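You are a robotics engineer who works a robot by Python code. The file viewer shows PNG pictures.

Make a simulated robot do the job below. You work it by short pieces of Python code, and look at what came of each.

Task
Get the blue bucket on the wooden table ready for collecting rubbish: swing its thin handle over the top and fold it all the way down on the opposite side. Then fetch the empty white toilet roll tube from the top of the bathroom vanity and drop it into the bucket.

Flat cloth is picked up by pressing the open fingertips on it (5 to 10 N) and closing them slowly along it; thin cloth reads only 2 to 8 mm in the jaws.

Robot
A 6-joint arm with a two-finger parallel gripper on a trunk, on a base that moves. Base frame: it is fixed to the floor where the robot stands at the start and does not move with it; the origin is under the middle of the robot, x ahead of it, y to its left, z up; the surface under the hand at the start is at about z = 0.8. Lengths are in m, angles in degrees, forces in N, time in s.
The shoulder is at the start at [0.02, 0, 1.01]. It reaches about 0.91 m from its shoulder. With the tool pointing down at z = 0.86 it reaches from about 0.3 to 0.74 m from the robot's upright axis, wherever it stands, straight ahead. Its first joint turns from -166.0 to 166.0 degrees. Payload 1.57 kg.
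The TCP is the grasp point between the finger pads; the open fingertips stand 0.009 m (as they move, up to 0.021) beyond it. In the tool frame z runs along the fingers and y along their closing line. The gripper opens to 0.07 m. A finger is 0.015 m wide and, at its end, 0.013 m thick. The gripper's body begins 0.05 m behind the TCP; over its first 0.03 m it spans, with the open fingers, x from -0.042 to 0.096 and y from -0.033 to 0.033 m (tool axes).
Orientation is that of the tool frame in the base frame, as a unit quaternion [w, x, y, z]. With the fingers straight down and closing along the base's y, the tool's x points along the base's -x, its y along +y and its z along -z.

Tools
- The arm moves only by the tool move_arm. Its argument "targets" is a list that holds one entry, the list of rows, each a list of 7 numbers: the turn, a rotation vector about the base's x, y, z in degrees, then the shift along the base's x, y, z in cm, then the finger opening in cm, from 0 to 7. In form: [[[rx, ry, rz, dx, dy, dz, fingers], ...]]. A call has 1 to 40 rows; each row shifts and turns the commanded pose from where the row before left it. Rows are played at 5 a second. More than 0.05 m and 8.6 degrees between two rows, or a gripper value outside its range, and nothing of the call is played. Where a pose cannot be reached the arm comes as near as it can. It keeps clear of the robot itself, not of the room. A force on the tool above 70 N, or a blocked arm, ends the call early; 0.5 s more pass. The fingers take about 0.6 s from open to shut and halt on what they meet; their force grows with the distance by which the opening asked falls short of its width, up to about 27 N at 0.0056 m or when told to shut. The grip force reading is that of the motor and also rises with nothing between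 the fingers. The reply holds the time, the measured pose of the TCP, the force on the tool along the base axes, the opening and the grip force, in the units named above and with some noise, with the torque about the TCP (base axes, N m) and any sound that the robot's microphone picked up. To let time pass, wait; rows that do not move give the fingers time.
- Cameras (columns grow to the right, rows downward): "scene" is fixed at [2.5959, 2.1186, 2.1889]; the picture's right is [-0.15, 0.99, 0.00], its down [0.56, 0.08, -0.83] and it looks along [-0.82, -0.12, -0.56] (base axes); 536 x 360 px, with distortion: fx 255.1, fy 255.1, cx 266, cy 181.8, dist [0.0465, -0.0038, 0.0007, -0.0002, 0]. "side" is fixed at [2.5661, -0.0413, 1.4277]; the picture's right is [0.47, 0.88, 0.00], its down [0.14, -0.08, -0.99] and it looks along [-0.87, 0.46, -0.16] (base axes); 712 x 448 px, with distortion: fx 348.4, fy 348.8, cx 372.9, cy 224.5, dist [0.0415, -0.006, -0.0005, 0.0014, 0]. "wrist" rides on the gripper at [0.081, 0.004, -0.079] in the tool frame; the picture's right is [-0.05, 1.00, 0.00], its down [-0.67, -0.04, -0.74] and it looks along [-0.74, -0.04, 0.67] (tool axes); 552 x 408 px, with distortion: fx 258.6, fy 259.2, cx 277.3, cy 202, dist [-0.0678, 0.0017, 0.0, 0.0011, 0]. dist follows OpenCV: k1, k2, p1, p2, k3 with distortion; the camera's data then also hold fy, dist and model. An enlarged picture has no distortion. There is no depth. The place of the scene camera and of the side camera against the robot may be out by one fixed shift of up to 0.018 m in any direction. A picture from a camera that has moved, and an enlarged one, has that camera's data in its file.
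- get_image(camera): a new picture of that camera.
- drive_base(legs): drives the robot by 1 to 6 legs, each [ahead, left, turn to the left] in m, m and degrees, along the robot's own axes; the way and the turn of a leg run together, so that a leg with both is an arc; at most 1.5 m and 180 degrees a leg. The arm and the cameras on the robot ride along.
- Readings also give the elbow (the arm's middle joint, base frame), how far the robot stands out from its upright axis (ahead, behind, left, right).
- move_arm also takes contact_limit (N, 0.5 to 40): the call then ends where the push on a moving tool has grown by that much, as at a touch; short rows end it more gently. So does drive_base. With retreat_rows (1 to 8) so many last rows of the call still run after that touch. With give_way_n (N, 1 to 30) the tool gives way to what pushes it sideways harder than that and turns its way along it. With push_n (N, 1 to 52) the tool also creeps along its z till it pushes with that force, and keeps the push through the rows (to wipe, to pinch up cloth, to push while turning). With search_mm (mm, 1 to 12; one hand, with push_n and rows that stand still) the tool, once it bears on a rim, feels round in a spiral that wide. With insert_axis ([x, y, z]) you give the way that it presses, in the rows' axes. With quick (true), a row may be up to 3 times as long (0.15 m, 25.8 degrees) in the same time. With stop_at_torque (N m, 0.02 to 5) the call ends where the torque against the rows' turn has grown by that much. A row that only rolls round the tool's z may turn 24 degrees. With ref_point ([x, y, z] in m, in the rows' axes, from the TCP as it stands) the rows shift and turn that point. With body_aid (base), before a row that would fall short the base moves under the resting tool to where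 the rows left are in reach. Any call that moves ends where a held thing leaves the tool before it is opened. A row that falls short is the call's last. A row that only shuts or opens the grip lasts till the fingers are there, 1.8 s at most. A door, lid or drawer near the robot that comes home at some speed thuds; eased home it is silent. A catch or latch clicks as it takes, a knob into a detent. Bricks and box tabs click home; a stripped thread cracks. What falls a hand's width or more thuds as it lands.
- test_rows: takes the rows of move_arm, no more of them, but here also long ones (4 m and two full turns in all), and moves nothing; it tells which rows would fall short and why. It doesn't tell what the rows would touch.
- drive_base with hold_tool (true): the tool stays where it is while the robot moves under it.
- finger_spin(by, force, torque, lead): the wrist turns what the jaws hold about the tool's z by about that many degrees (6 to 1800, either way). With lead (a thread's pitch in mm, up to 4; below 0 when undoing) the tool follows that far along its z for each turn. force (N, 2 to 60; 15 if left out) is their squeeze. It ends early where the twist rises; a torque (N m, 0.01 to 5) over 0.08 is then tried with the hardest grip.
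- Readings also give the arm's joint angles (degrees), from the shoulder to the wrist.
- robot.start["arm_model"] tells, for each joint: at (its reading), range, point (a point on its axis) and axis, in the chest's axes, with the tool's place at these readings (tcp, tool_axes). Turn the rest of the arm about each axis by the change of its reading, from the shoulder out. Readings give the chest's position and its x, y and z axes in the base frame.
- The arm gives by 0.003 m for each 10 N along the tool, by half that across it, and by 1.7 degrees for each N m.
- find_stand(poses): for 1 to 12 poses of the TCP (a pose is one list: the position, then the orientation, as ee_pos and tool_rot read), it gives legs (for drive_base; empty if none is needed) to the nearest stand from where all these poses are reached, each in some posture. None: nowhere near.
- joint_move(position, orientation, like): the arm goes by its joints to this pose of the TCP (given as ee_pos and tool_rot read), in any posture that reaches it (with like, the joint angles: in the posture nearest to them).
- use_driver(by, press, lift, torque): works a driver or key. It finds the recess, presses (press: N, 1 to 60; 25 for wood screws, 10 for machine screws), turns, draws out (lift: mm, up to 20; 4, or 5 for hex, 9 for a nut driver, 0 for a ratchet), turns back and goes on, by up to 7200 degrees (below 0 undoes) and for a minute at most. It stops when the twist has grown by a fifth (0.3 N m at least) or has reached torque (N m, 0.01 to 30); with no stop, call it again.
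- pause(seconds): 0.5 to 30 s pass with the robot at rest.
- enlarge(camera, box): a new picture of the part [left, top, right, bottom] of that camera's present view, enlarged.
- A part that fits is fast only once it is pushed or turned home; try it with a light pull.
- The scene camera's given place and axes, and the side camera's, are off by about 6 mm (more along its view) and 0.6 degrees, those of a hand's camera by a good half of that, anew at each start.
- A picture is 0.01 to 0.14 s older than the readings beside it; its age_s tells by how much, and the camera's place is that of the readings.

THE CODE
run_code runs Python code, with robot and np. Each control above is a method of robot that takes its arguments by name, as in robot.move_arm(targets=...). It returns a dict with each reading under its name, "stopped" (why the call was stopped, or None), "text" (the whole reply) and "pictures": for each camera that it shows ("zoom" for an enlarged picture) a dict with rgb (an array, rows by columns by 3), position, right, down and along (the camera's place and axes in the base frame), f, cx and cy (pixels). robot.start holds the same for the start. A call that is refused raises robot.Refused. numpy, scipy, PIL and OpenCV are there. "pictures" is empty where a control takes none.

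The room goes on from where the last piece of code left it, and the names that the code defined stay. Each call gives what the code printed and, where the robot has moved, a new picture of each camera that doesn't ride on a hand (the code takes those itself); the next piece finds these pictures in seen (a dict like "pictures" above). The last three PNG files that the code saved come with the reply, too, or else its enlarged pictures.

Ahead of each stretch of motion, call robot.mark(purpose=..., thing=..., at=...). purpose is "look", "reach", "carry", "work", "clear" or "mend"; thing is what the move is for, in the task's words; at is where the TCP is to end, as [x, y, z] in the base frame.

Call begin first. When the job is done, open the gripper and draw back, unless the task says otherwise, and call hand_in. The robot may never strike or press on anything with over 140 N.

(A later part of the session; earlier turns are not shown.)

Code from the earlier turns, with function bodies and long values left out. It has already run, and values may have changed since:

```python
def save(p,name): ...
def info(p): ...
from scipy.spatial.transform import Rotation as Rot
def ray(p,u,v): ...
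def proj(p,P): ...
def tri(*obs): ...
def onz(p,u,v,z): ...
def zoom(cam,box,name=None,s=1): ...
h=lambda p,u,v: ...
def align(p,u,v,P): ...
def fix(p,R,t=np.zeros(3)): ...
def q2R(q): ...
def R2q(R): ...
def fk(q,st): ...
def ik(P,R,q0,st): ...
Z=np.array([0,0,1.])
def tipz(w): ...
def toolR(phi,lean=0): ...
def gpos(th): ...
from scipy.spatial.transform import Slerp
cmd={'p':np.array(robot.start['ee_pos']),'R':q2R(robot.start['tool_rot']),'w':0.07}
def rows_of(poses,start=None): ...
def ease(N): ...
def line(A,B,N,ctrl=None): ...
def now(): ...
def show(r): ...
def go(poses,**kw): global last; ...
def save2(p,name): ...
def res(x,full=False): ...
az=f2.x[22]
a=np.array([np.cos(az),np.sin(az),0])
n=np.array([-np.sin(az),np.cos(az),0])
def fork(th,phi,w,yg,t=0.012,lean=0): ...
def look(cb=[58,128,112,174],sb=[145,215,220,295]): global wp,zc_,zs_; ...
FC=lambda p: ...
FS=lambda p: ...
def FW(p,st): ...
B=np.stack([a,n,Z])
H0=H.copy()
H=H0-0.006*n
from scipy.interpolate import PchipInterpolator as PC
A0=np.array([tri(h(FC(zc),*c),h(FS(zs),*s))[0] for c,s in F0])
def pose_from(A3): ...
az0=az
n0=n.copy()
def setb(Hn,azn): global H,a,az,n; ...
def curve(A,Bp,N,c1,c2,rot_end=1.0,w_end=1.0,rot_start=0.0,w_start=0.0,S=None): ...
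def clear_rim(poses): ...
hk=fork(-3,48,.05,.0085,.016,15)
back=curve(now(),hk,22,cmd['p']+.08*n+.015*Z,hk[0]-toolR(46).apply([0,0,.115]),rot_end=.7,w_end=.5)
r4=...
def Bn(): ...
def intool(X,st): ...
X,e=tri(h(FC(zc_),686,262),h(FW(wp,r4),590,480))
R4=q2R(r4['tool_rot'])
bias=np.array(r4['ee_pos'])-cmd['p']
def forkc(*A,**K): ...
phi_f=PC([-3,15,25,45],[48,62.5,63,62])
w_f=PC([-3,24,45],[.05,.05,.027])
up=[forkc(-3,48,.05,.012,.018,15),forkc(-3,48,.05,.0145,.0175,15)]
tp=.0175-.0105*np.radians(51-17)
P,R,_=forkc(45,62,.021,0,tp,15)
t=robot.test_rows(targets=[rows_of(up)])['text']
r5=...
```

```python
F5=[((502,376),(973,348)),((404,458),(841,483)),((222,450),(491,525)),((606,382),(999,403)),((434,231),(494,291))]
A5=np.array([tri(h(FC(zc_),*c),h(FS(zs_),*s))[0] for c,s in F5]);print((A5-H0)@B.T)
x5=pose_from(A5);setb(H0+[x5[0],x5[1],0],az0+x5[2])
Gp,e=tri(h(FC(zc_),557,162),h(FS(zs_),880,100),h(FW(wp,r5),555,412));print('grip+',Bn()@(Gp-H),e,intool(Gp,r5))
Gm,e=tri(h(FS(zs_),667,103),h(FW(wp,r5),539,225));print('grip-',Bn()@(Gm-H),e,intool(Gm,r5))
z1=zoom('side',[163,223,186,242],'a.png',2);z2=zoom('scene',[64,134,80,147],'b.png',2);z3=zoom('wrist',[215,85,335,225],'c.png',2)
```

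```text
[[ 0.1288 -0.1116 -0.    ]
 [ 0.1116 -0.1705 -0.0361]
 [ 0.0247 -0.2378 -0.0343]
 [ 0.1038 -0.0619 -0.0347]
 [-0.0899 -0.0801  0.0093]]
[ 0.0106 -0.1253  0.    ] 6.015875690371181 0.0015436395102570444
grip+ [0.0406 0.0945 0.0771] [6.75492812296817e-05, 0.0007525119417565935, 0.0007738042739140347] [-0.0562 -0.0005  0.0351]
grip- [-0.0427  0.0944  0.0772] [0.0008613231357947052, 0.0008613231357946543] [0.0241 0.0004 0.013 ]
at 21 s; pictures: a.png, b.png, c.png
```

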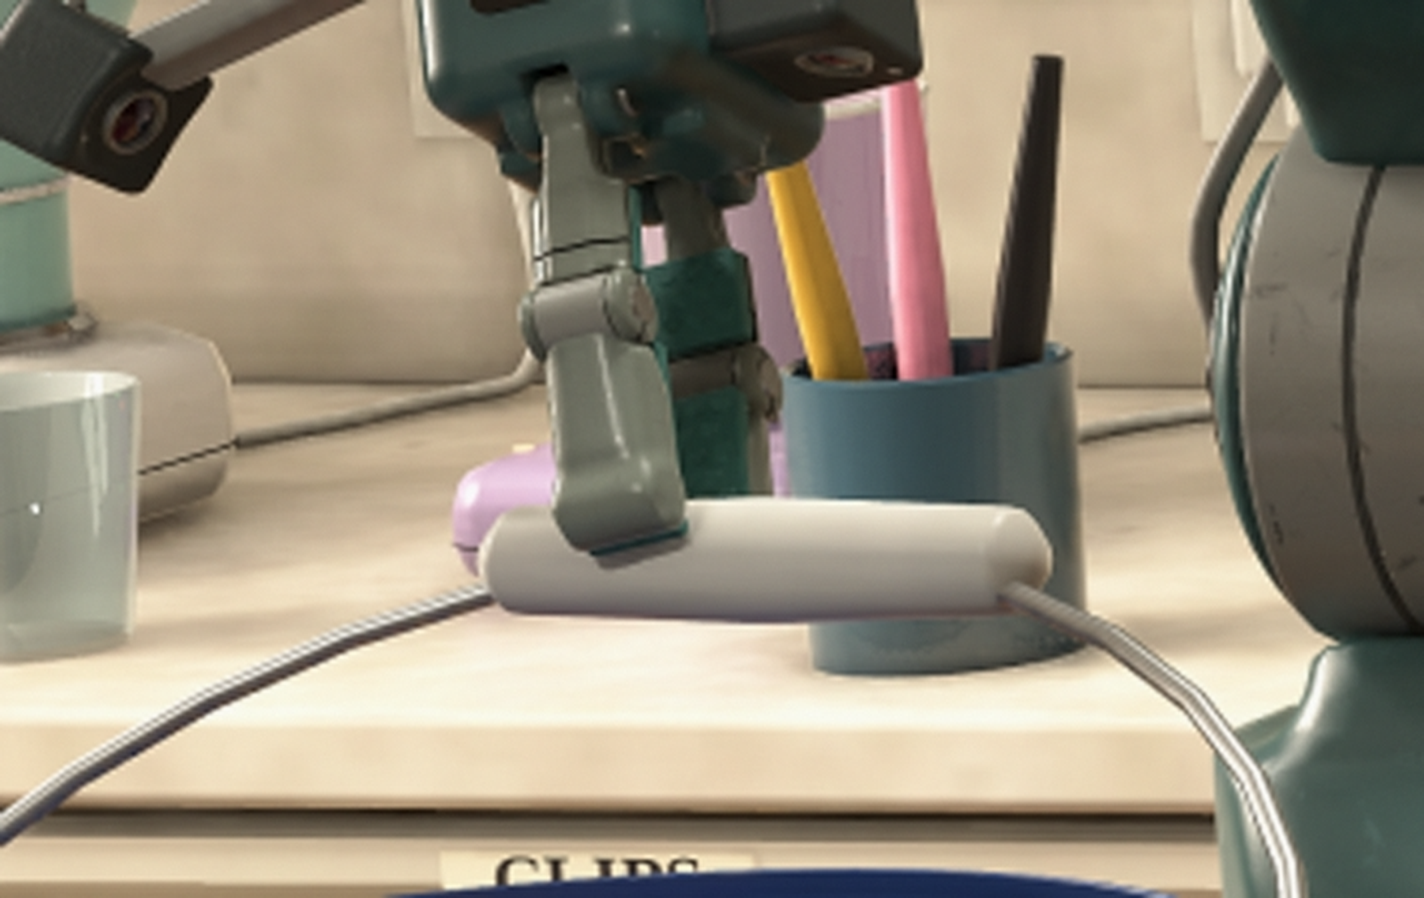

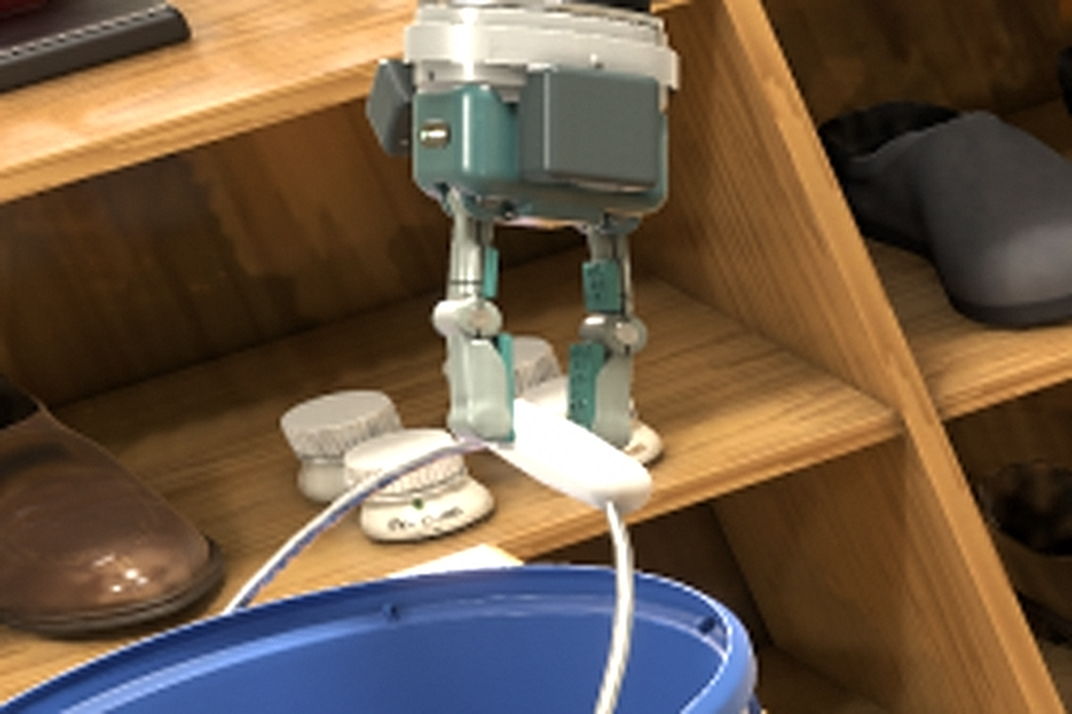

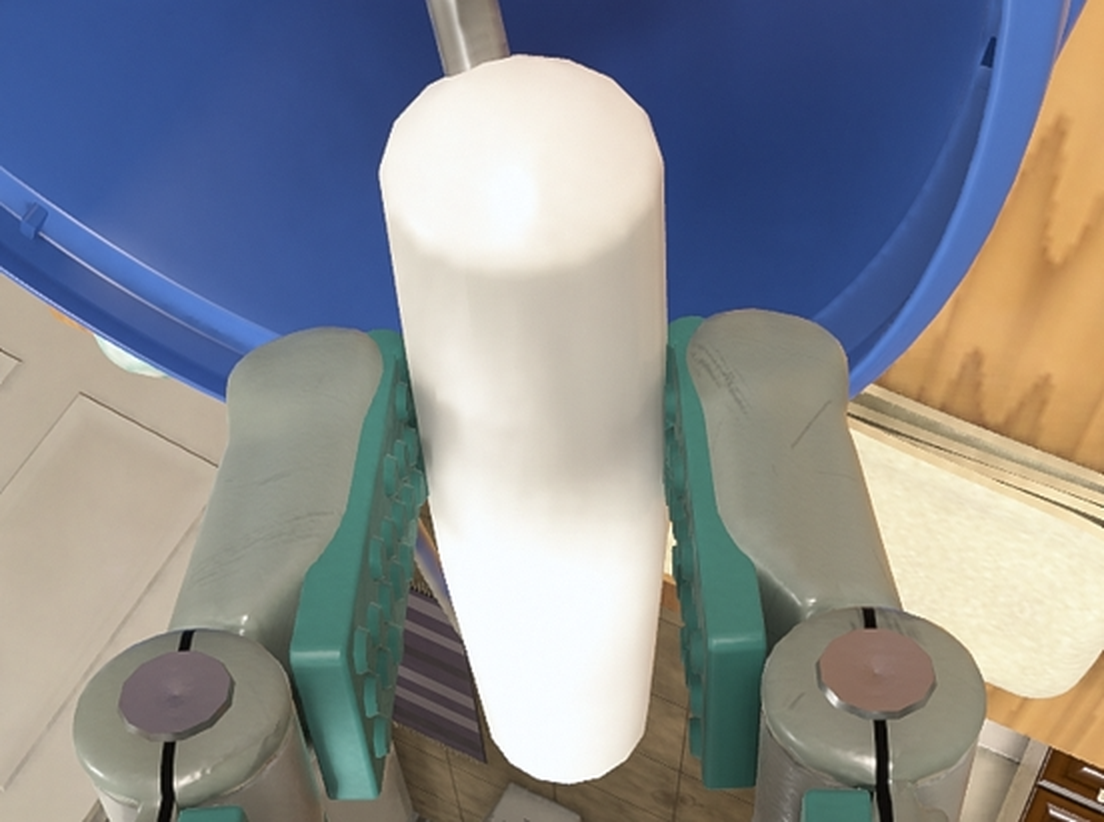

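```python
def rigid(st,H1,az1,H2,az2,dth,N,lift=0.0,move_end=1.0):
    P0=np.array(st['ee_pos']);b=P0-cmd['p'];a1=np.array([np.cos(az1),np.sin(az1),0]);out=[]
    for s in ease(N):
        k=min(1,s/move_end);T=Rot.from_euler('z',(az2-az1)*k)*Rot.from_rotvec(a1*np.radians(dth)*s)
        out.append((H1+(H2-H1)*k+T.apply(P0-H1)-b+lift*s*Z,T*cmd['R'],cmd['w']))
    return out
th5=np.degrees(np.arctan2(.0771,.0945));Ht=H0-.006*n0
rise=rigid(r5,H,az,Ht,az0,90-th5,20,lift=.001)
print(np.array(rows_of(rise)).round(2))
t=robot.test_rows(targets=[rows_of(rise)])['text'];print(t)
if 'every row' in t:
    robot.mark(purpose='mend',thing='blue bucket, by its thin handle',at=[float(x) for x in rise[-1][0]])
    r6=go(rise);print(cmd['p']);look([54,126,108,174],[145,215,220,295])
```

```text
[[ 0.17  0.33 -0.04 -0.02  0.02  0.07  0.  ]
 [ 0.49  0.93 -0.12 -0.06  0.06  0.19  0.  ]
 [ 0.77  1.47 -0.2  -0.08  0.09  0.29  0.  ]
 [ 1.03  1.94 -0.26 -0.1   0.11  0.37  0.  ]
 [ 1.25  2.34 -0.31 -0.11  0.12  0.43  0.  ]
 [ 1.45  2.67 -0.36 -0.11  0.12  0.46  0.  ]
 [ 1.62  2.92 -0.4  -0.1   0.11  0.47  0.  ]
 [ 1.75  3.11 -0.42 -0.08  0.09  0.46  0.  ]
 [ 1.85  3.23 -0.44 -0.07  0.07  0.43  0.  ]
 [ 1.91  3.28 -0.45 -0.05  0.05  0.39  0.  ]
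 [ 1.94  3.27 -0.45 -0.04  0.03  0.33  0.  ]
 [ 1.92  3.19 -0.44 -0.03  0.    0.27  0.  ]
 [ 1.87  3.04 -0.42 -0.02 -0.01  0.2   0.  ]
 [ 1.77  2.83 -0.4  -0.02 -0.03  0.14  0.  ]
 [ 1.62  2.56 -0.36 -0.02 -0.04  0.09  0.  ]
 [ 1.43  2.23 -0.31 -0.02 -0.04  0.04  0.  ]
 [ 1.2   1.84 -0.26 -0.02 -0.04  0.01  0.  ]
 [ 0.91  1.39 -0.2  -0.01 -0.03 -0.    0.  ]
 [ 0.58  0.88 -0.12 -0.01 -0.02 -0.01  0.  ]
 [ 0.2   0.31 -0.04 -0.   -0.01 -0.    0.  ]]
every row is in reach
clock: 25.4
ee_pos: [0.5111, -0.1328, 1.1394]
tool_rot: [0.024, -0.446, 0.863, 0.237]
contact_force: [0.5, -0.1, -3.7]
ft_torque: [-0.06, 0.01, -0.02]
gripper_width: 0.0194
grasp_force: 26.6
joint angles: [22.8, 30.0, 0.0, 66.2, 20.2, 103.3, -76.0]
elbow: [0.2176, -0.0853, 1.3062]
joints allow a turn about the tool's z of: [240.0, -90.0]
robot x, y, heading: [-0.0026, 0.0005, 0.1]
stands out: [0.602, 0.364, 0.317, 0.322]
chest position: [-0.0035, 0.0061, 1.012]
chest axes: [[1.0, 0.0, 0.0033], [0.0, 1.0, -0.0061], [-0.0033, 0.0061, 1.0]]
[ 0.5124 -0.1316  1.1408]
at 25 s; pictures: scene, side, a.png, b.png, c.png
```

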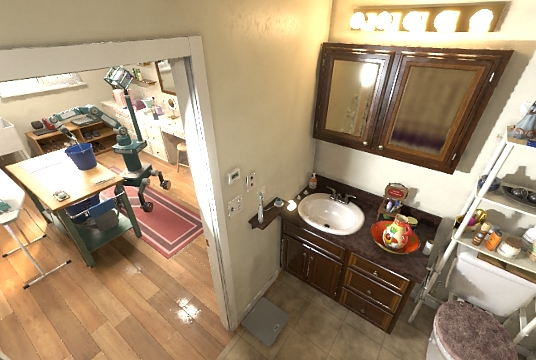

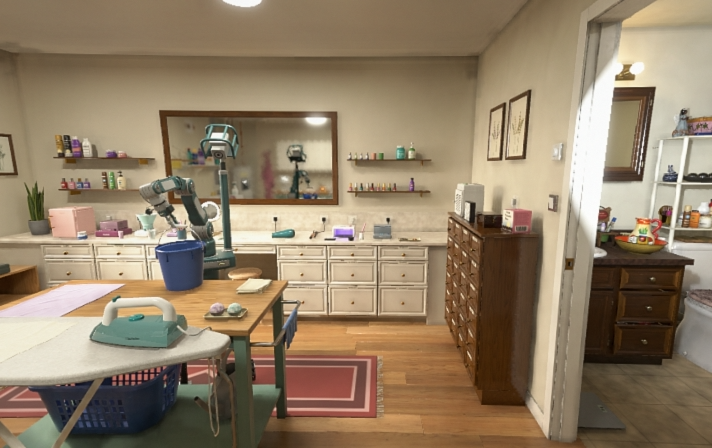

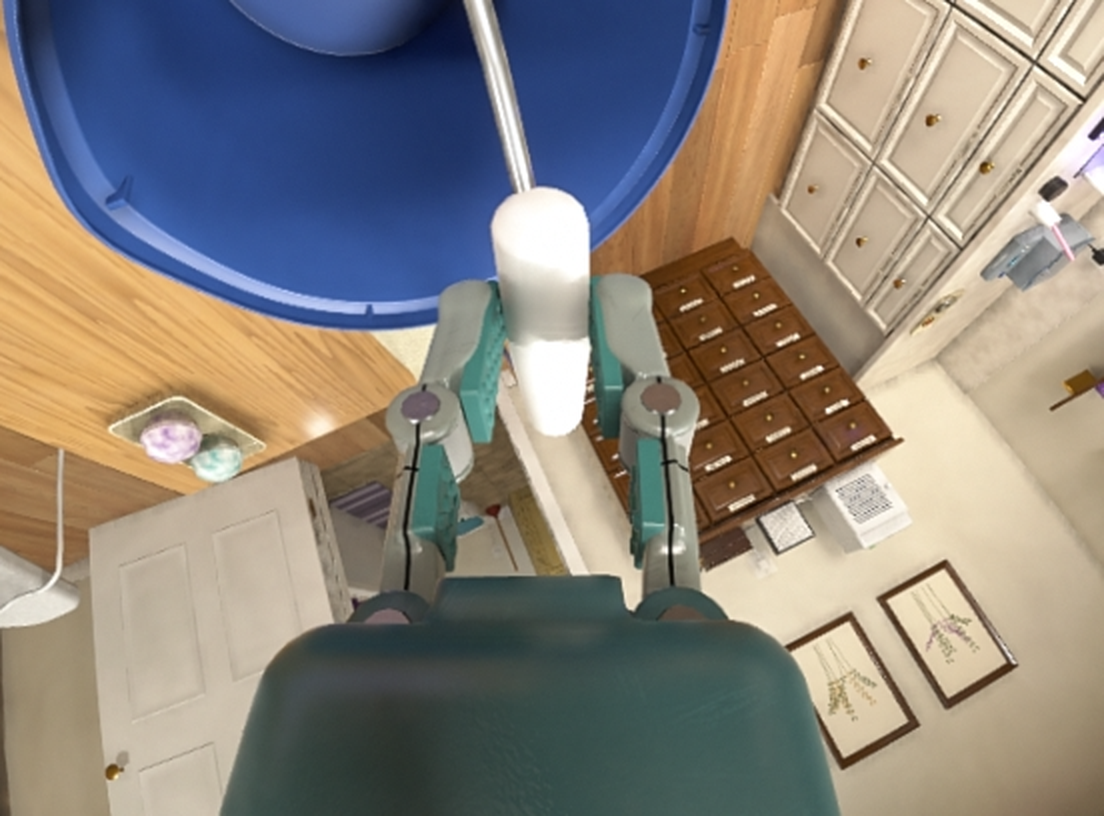

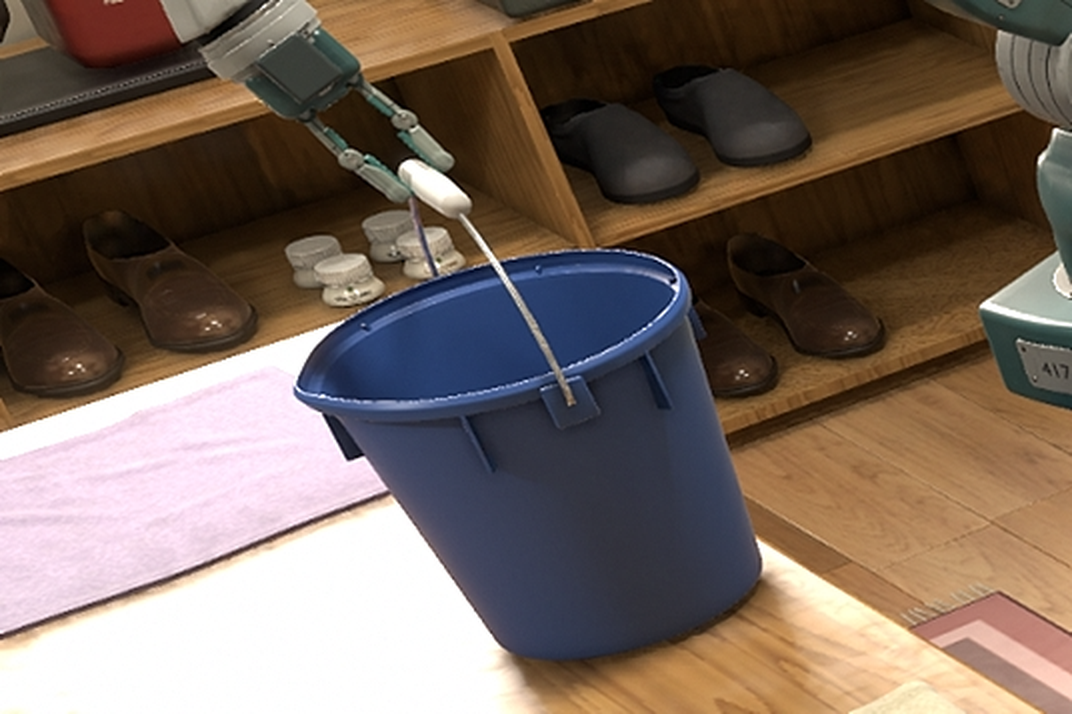

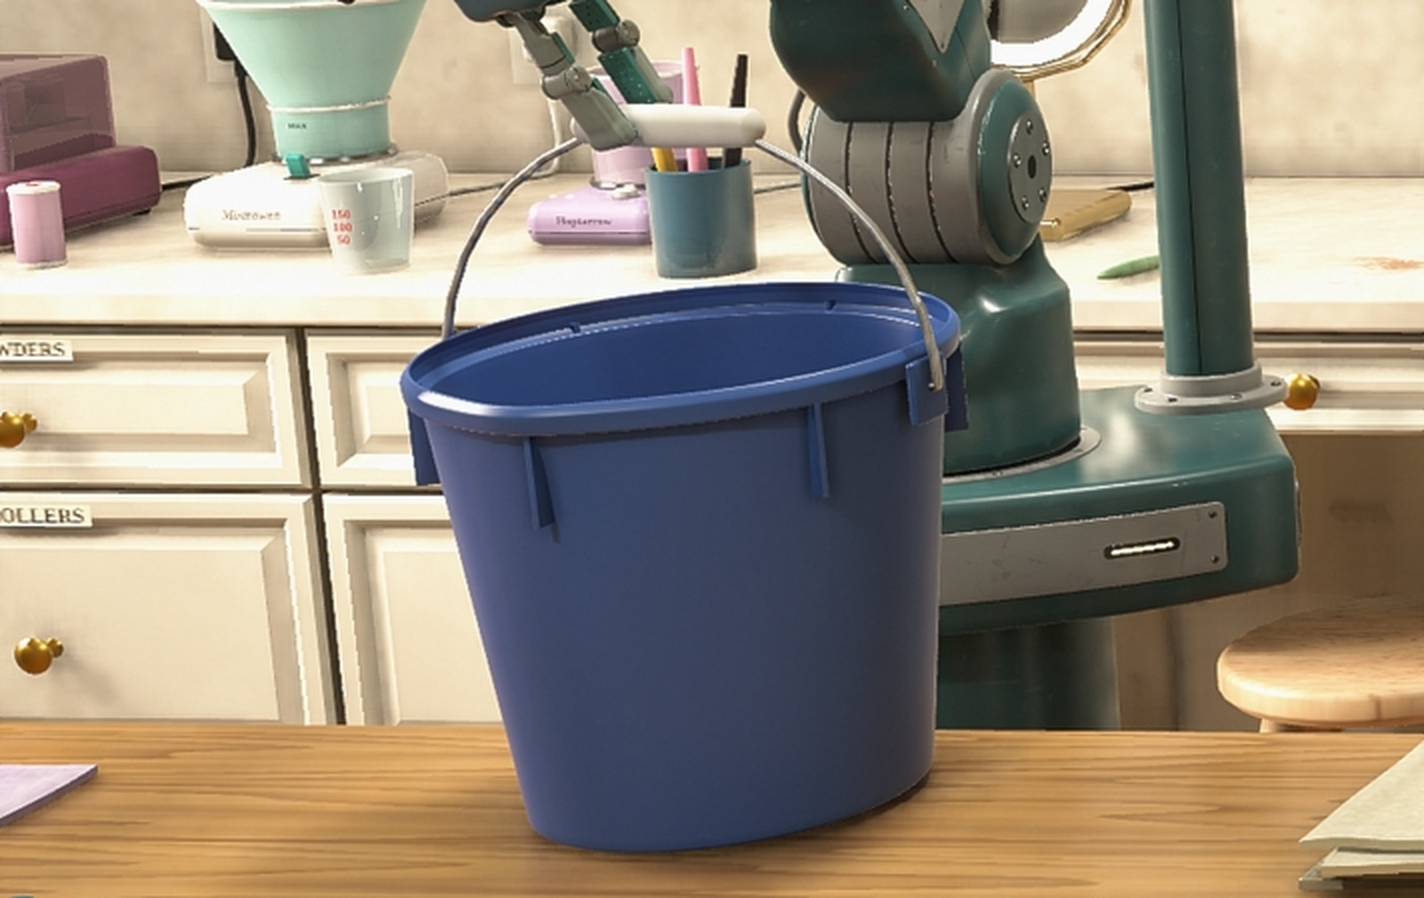

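```python
F6=[((571,402),(934,387)),((490,471),(819,497)),((347,460),(541,527)),((665,408),(967,430)),((539,269),(575,329))]
A6=np.array([tri(h(FC(zc_),*c),h(FS(zs_),*s))[0] for c,s in F6]);print((A6-A0)@B.T)
setb(Ht,az0)
Gp,e=tri(h(FC(zc_),458,204),h(FS(zs_),756,124),h(FW(wp,r6),555,411));print('grip+',Bn()@(Gp-H),e,intool(Gp,r6))
Gm,e=tri(h(FC(zc_),410,173),h(FW(wp,r6),540,225));print('grip-',Bn()@(Gm-H),e,intool(Gm,r6))
print(np.degrees((toolR(112.8,15).inv()*cmd['R']).as_rotvec()))
q=r6['joint angles']
for th,ph,l in [(92,100,15),(92,75,17),(92,55,18),(92,50,18),(120,80,18),(150,110,18),(160,120,18),(164,124,18),(164,124,22),(183,124,22),(183,128,25)]:
    P,R,w=fork(th,ph,.02,0,.012,l);q,e=ik(P,R,q,r6);print(th,ph,l,q.round(0),round(e,4))
```

```text
[[-0.0005 -0.006   0.0031]
 [-0.0023 -0.005   0.0015]
 [ 0.0016 -0.0055  0.0008]
 [-0.0005 -0.0045  0.0046]
 [-0.0015 -0.0054  0.0049]]
grip+ [0.0411 0.0023 0.1235] [0.0003392009483795902, 0.0011542346429246166, 0.0014044775978802734] [-0.0571 -0.0006  0.034 ]
grip- [-0.0419 -0.0002  0.1233] [0.0011238751776732083, 0.0011238751776731792] [ 0.0226 -0.0012  0.0112]
[-0.1779 -0.3854 -0.7028]
92 100 15 [ 21.  21.   0.  78.  17.  87. -78.] 0.0
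92 75 17 [ 20.   8.   0.  97.  16.  57. -85.] 0.0
92 55 18 [ 18.   0.   0. 111.  17.  32. -92.] 0.0
92 50 18 [ 18.  -1.   0. 115.  18.  25. -94.] 0.0
120 80 18 [ 22.  20.   0.  84.  18.  64. -86.] 0.0
150 110 18 [ 25.  48.   0.  46.  21. 103. -76.] 0.0
160 120 18 [ 25.  59.   0.  30.  25. 115. -71.] 0.0042
164 124 18 [ 25.  60.   0.  31.  26. 115. -70.] 0.0132
164 124 22 [ 26.  60.   0.  31.  29. 115. -69.] 0.0084
183 124 22 [ 26.  65.   0.  28.  29. 115. -70.] 0.0021
183 128 25 [ 27.  65.   0.  30.  33. 115. -68.] 0.0075
at 25 s; pictures: none, as the robot has not moved
```

```python
Rh=0.1205;aoff=-0.0185
P6=cmd['p']-0.0042*Z
seq=[(cmd['p']-0.0021*Z,cmd['R'],0.0),(P6,cmd['R'],0.0),(P6,cmd['R'],0.0),(P6,cmd['R'],0.025)]
gc_=P6+cmd['R'].apply([0,-.001,.0176])   # the grip's axis, in commanded terms
print('grip cmd vs model',Bn()@(gc_-gpos(90)-aoff*a))
Rn=toolR(55,22);sl=Slerp([0,1],Rot.concatenate([cmd['R'],Rn]))
for i,s in enumerate(ease(13)):
    R=sl(s);k=min(1,(i+1)/4);k=k*k*(3-2*k)
    seq.append((gc_-.002*s*n-R.apply([0,-.001*(1-k),.0176-.0095*k]),R,.025))
seq.append((seq[-1][0],Rn,0.0))
print(np.array(rows_of(seq)).round(2))
t=robot.test_rows(targets=[rows_of(seq)])['text'];print(t)
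if 'every row' in t:
    robot.mark(purpose='work',thing='thin handle of the blue bucket',at=[float(x) for x in seq[-1][0]])
    r7=go(seq);print(cmd['p']);look([54,126,108,174],[145,215,220,295])
```

```text
grip cmd vs model [0.0019 0.     0.0001]
[[ 0.    0.    0.    0.    0.   -0.21  0.  ]
 [ 0.    0.    0.    0.    0.   -0.21  0.  ]
 [ 0.    0.    0.    0.    0.    0.    0.  ]
 [ 0.    0.    0.    0.    0.    0.    2.5 ]
 [-0.44 -0.87 -0.   -0.03  0.07 -0.13  2.5 ]
 [-1.22 -2.44 -0.   -0.07  0.14 -0.29  2.5 ]
 [-1.86 -3.71 -0.   -0.06  0.13 -0.29  2.5 ]
 [-2.36 -4.71 -0.   -0.04  0.07 -0.13  2.5 ]
 [-2.71 -5.42 -0.   -0.06  0.02  0.01  2.5 ]
 [-2.92 -5.84 -0.   -0.06  0.03 -0.    2.5 ]
 [-2.99 -5.98 -0.   -0.06  0.03 -0.01  2.5 ]
 [-2.92 -5.84 -0.   -0.06  0.03 -0.02  2.5 ]
 [-2.71 -5.42 -0.   -0.05  0.02 -0.03  2.5 ]
 [-2.36 -4.71 -0.   -0.04  0.02 -0.03  2.5 ]
 [-1.86 -3.71 -0.   -0.03  0.01 -0.03  2.5 ]
 [-1.22 -2.44 -0.   -0.02  0.01 -0.02  2.5 ]
 [-0.44 -0.87 -0.   -0.01  0.   -0.01  2.5 ]
 [ 0.    0.    0.    0.    0.    0.    0.  ]]
every row is in reach
clock: 29.8
ee_pos: [0.5073, -0.1273, 1.1256]
tool_rot: [0.3, -0.492, 0.799, -0.174]
contact_force: [-0.3, 0.7, 0.3]
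ft_torque: [0.09, 0.07, 0.0]
gripper_width: 0.0202
grasp_force: 27.0
joint angles: [20.7, 1.7, 0.0, 111.3, 28.0, 32.1, -103.1]
elbow: [0.0656, -0.0138, 1.3715]
joints allow a turn about the tool's z of: [270.0, -70.0]
robot x, y, heading: [-0.0026, 0.0005, 0.1]
stands out: [0.537, 0.364, 0.318, 0.322]
chest position: [-0.0032, 0.0069, 1.0128]
chest axes: [[1.0, 0.0, 0.004], [0.0, 1.0, -0.0066], [-0.004, 0.0066, 1.0]]
[ 0.5066 -0.1258  1.1267]
at 30 s; pictures: scene, side, a.png, b.png, c.png
```

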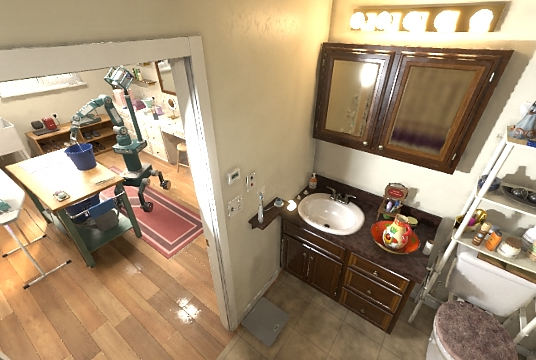

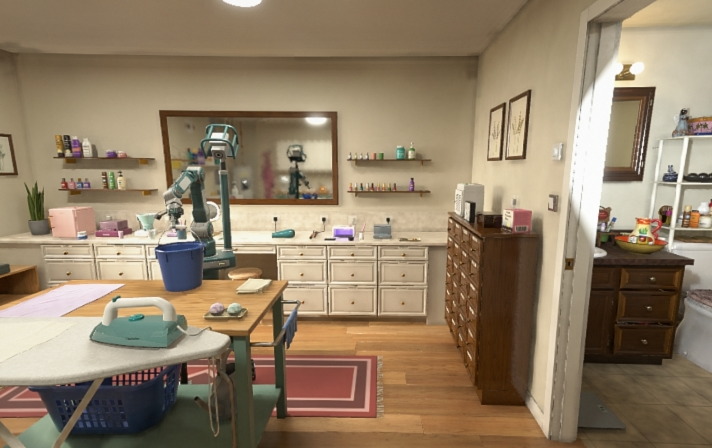

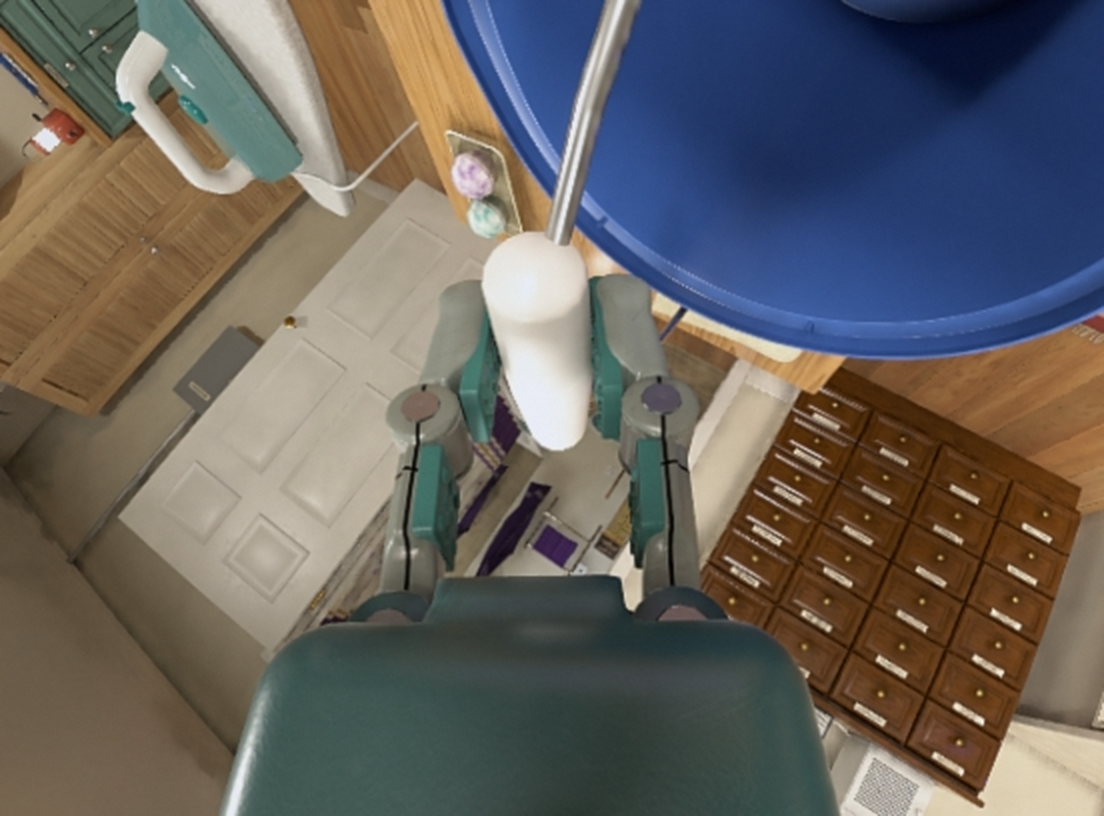

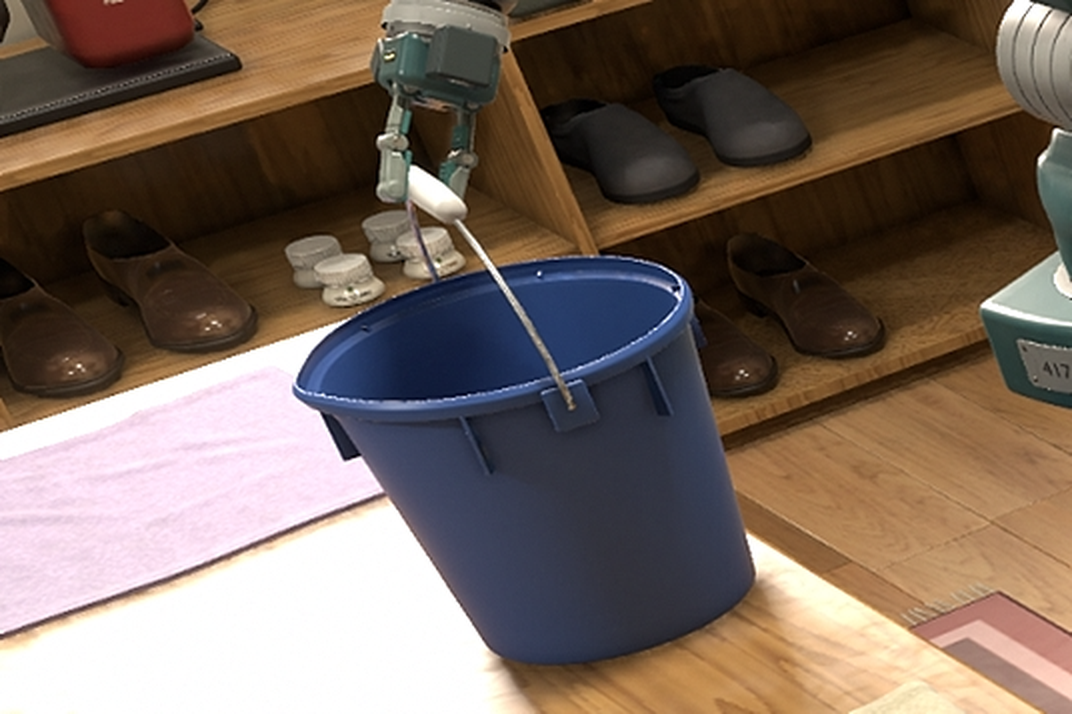

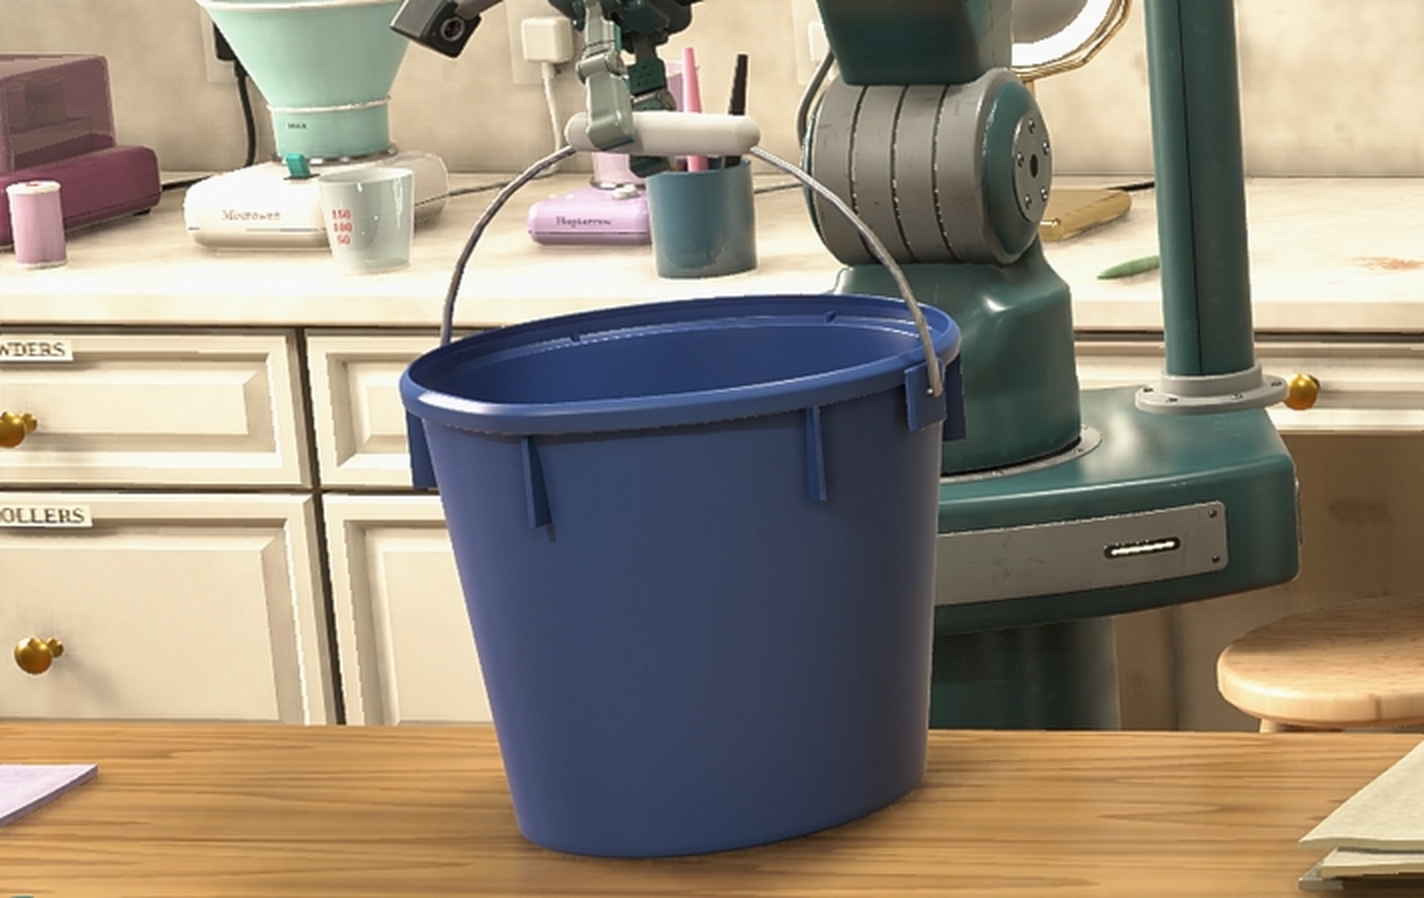

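```python
F7=[((571,406),(933,392)),((489,473),(817,501)),((345,459),(538,527)),((666,415),(963,439)),((540,274),(574,339))]
A7=np.array([tri(h(FC(zc_),*c),h(FS(zs_),*s))[0] for c,s in F7]);print((A7-A0)@B.T)
x7=pose_from(A7);setb(H0+[x7[0],x7[1],0],az0+x7[2])
Gp,e=tri(h(FC(zc_),452,210),h(FS(zs_),749,132),h(FW(wp,r7),558,424));g=Bn()@(Gp-H);th7=np.degrees(np.arctan2(g[2],g[1]));print('grip+',g,th7,e,intool(Gp,r7))
down=rigid(r7,H,az,H,az,156-th7,20,lift=.0005)
tt=np.radians(np.arange(-180,180,.5))[:,None];rr_=.112+.008*np.exp(-((np.degrees(tt)+90)/16)**2)
def RIM(): return np.vstack([H+z*Z+(rr_+d)*(np.cos(tt)*a+np.sin(tt)*n) for z,d in((.02,0),(.017,.003),(.010,.004))]+[H-.115*n+np.linspace(-.036,.01,24)[:,None]*Z])
def fclear(P,R,w,b):
    C=R.inv().apply(RIM()-P-b);out=[]
    for sg in(-1,1):
        c=np.array([0,sg*(w/2+.0065),tipz(w)-.02]);d=np.abs(C-c)-[.0075,.0065,.02]
        out.append(round(float((np.linalg.norm(np.maximum(d,0),axis=1)+np.minimum(d.max(1),0)).min()),4))
    return out
b7=np.array(r7['ee_pos'])-cmd['p'];cl=fclear(*down[-1][:2],.021,b7);print(cl)
t=robot.test_rows(targets=[rows_of(down)])['text'];print(t)
if 'every row' in t and min(cl)>.002:
    robot.mark(purpose='work',thing='thin handle of the blue bucket',at=[float(x) for x in down[-1][0]])
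    r8=go(down);print(cmd['p']);look([50,130,104,176],[138,220,213,298])
```

```text
[[-0.0004 -0.007   0.0008]
 [-0.0028 -0.0059  0.    ]
 [ 0.0006 -0.0061  0.0012]
 [-0.0021 -0.0054 -0.0002]
 [-0.0023 -0.0059  0.0005]]
[-0.0014 -0.0062  0.    ] 0.20572941580627555 0.001530190308997259
grip+ [ 0.0419 -0.0017  0.1209] 90.82695937372421 [0.0001817532021356337, 0.0006733307760796496, 0.0005233437374413577] [-0.0546  0.0008  0.0278]
[0.0061, 0.0296]
every row is in reach
clock: 34.3
ee_pos: [0.5997, -0.1897, 1.0547]
tool_rot: [0.039, -0.406, 0.858, 0.312]
contact_force: [0.5, 0.2, 0.6]
ft_torque: [0.05, -0.01, 0.0]
gripper_width: 0.0202
grasp_force: 26.6
joint angles: [26.2, 60.6, 0.0, 28.0, 28.6, 116.2, -69.7]
elbow: [0.3203, -0.1471, 1.1552]
joints allow a turn about the tool's z of: [240.0, -100.0]
robot x, y, heading: [-0.0026, 0.0005, 0.1]
stands out: [0.693, 0.364, 0.317, 0.359]
chest position: [-0.0034, 0.006, 1.0135]
chest axes: [[1.0, 0.0, 0.0032], [0.0, 1.0, -0.0057], [-0.0032, 0.0057, 1.0]]
[ 0.6025 -0.1887  1.0555]
at 34 s; pictures: scene, side, a.png, b.png, c.png
```

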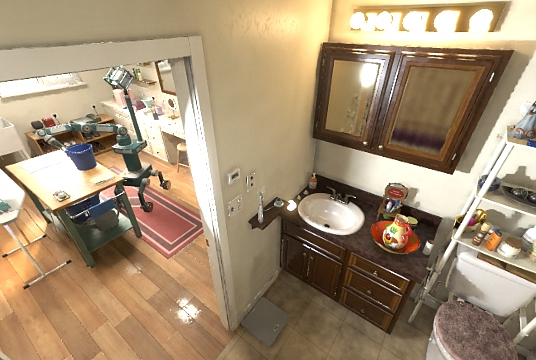

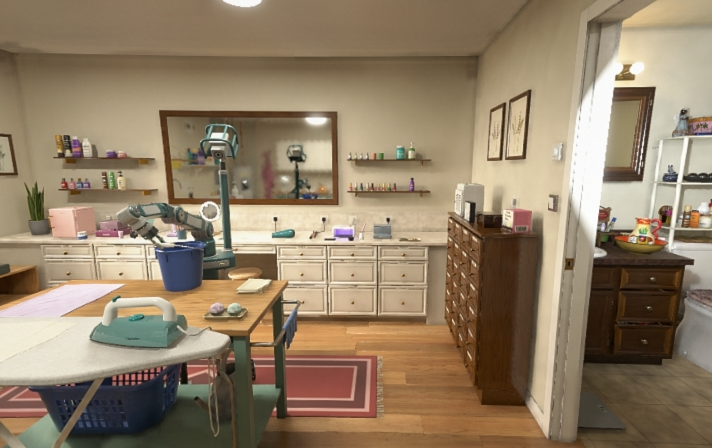

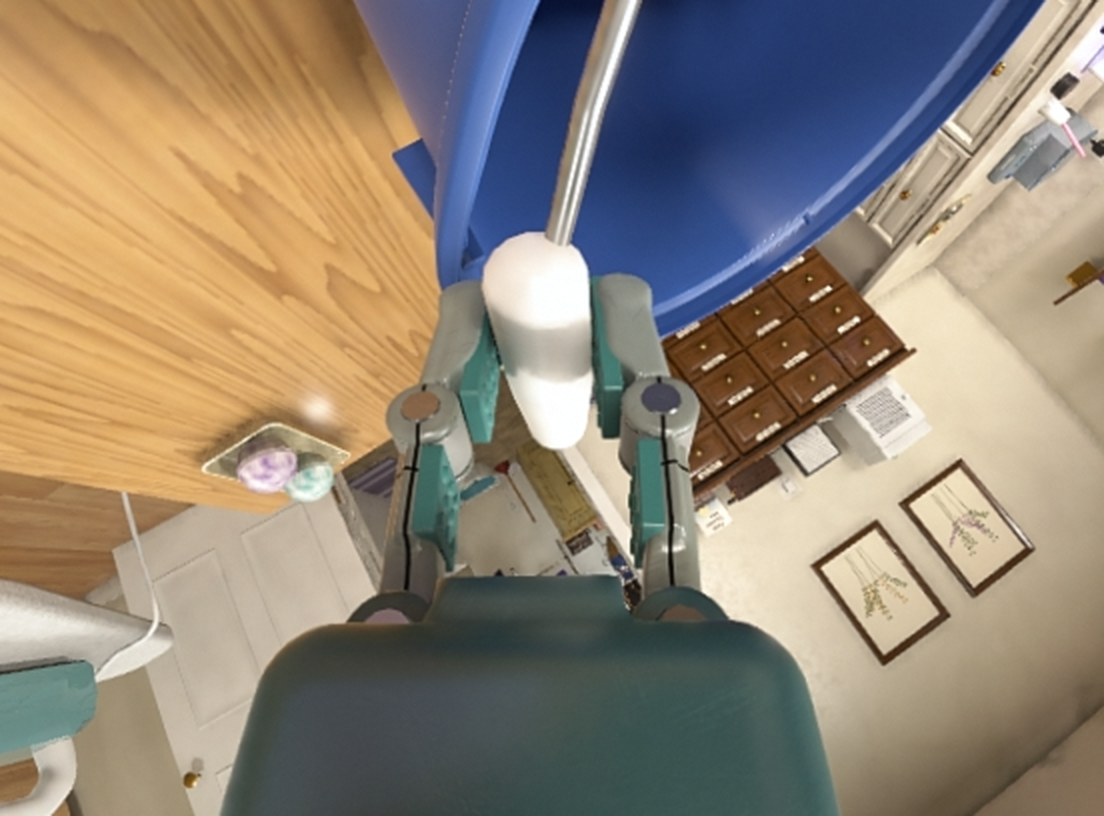

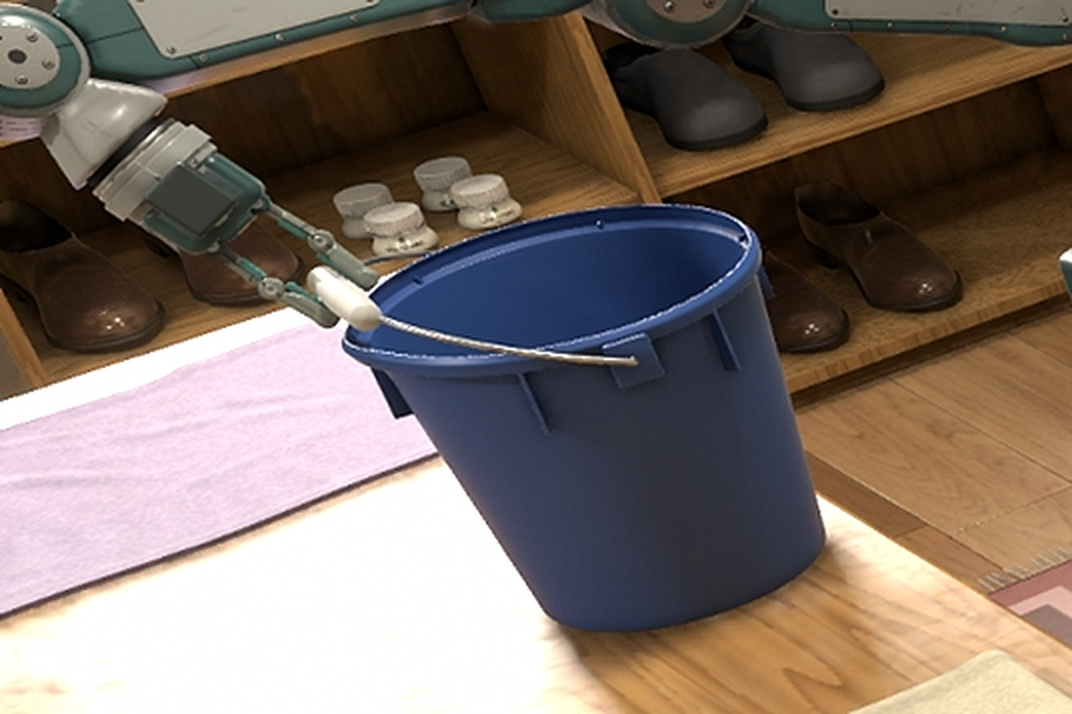

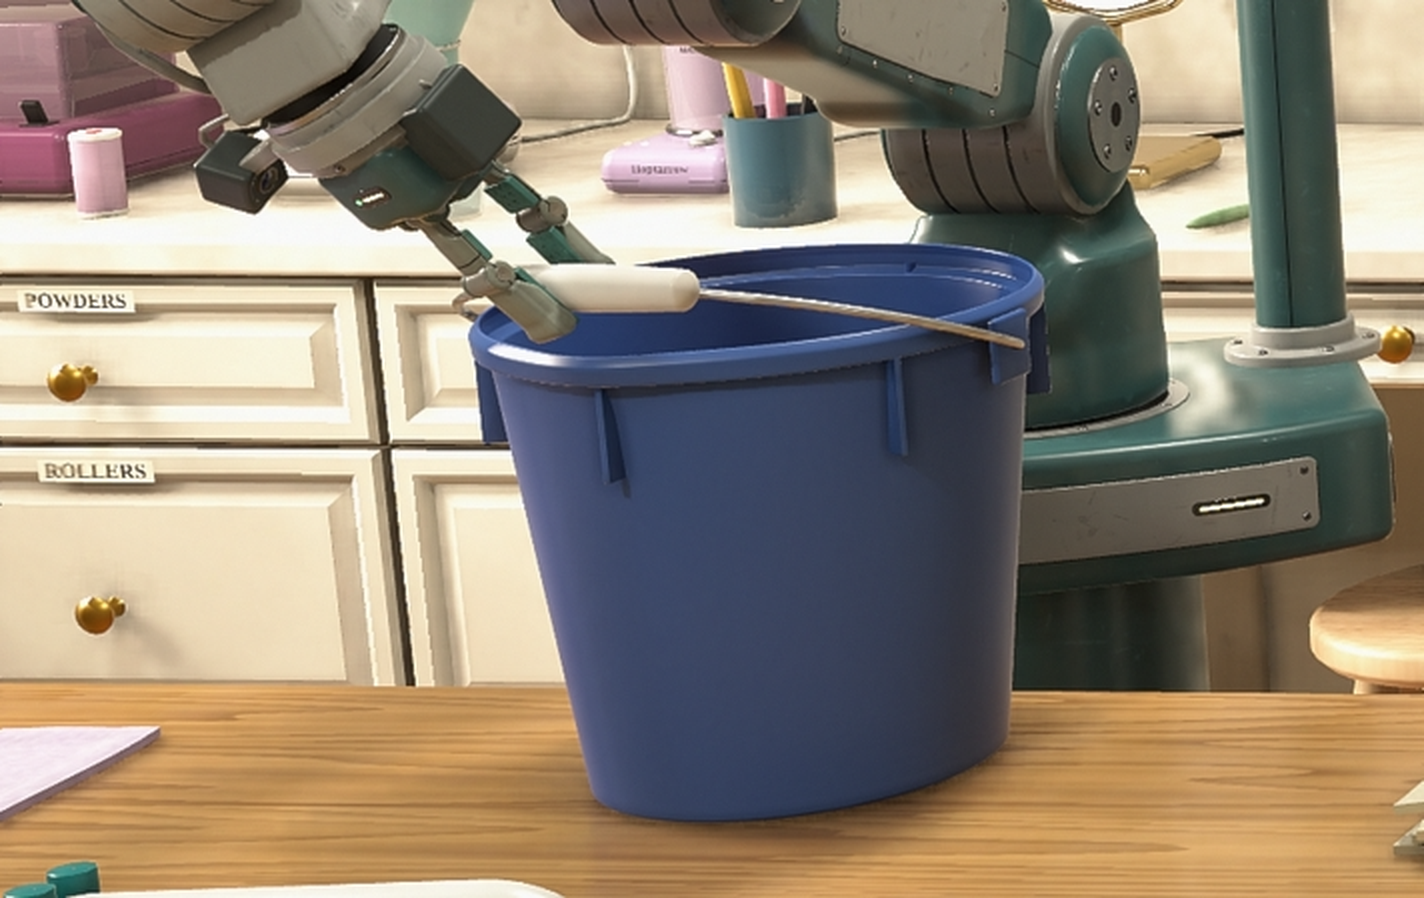

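```python
b8=np.array(r8['ee_pos'])-cmd['p']
rel=[(cmd['p']-dn*n-dz*Z,cmd['R'],w) for dn,dz,w in [(.0005,0,.024),(.002,.001,.029),(.003,.003,.034),(.004,.007,.039),(.004,.012,.044),(.004,.017,.049),(.004,.021,.054),(.004,.023,.059)]]
for P,R,w in rel: print(fclear(P,R,w,b8),fclear(P,R,w-.005,b8),Bn()@(P+b8+R.apply([0,-w/2,tipz(w)])-H))
t=robot.test_rows(targets=[rows_of(rel)])['text'];print(t)
if 'every row' in t and min(min(fclear(P,R,w,b8)) for P,R,w in rel)>.002:
    robot.mark(purpose='work',thing='thin handle of the blue bucket',at=[float(x) for x in rel[-1][0]])
    r9=go(rel);print(cmd['p']);look([50,130,104,176],[138,220,213,298])
```

```text
[0.0055, 0.0325] [0.0052, 0.0302] [-0.013  -0.1116  0.0322]
[0.0058, 0.0332] [0.0054, 0.0309] [-0.0132 -0.1154  0.0302]
[0.0052, 0.0335] [0.0046, 0.0312] [-0.0134 -0.1189  0.0275]
[0.004, 0.0326] [0.0028, 0.0303] [-0.0137 -0.1224  0.0228]
[0.0039, 0.032] [0.0015, 0.0297] [-0.0141 -0.125   0.0174]
[0.006, 0.0314] [0.0034, 0.0291] [-0.0145 -0.1277  0.012 ]
[0.0084, 0.0313] [0.0056, 0.029] [-0.015  -0.1305  0.0079]
[0.0116, 0.0324] [0.0087, 0.0301] [-0.0156 -0.1334  0.0059]
every row is in reach
clock: 37.4
ee_pos: [0.6055, -0.1924, 1.0325]
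tool_rot: [0.042, -0.407, 0.858, 0.311]
contact_force: [0.4, 0.8, -1.4]
ft_torque: [0.03, -0.01, 0.01]
gripper_width: 0.0594
grasp_force: 0.1
joint angles: [26.2, 62.2, 0.0, 28.4, 28.3, 114.2, -71.0]
elbow: [0.3249, -0.1495, 1.1443]
joints allow a turn about the tool's z of: [240.0, -100.0]
robot x, y, heading: [-0.0026, 0.0005, 0.1]
stands out: [0.698, 0.364, 0.317, 0.363]
chest position: [-0.0033, 0.0061, 1.0135]
chest axes: [[1.0, 0.0, 0.0031], [0.0, 1.0, -0.0057], [-0.0031, 0.0057, 1.0]]
[ 0.6059 -0.1909  1.0325]
at 37 s; pictures: scene, side, a.png, b.png, c.png
```

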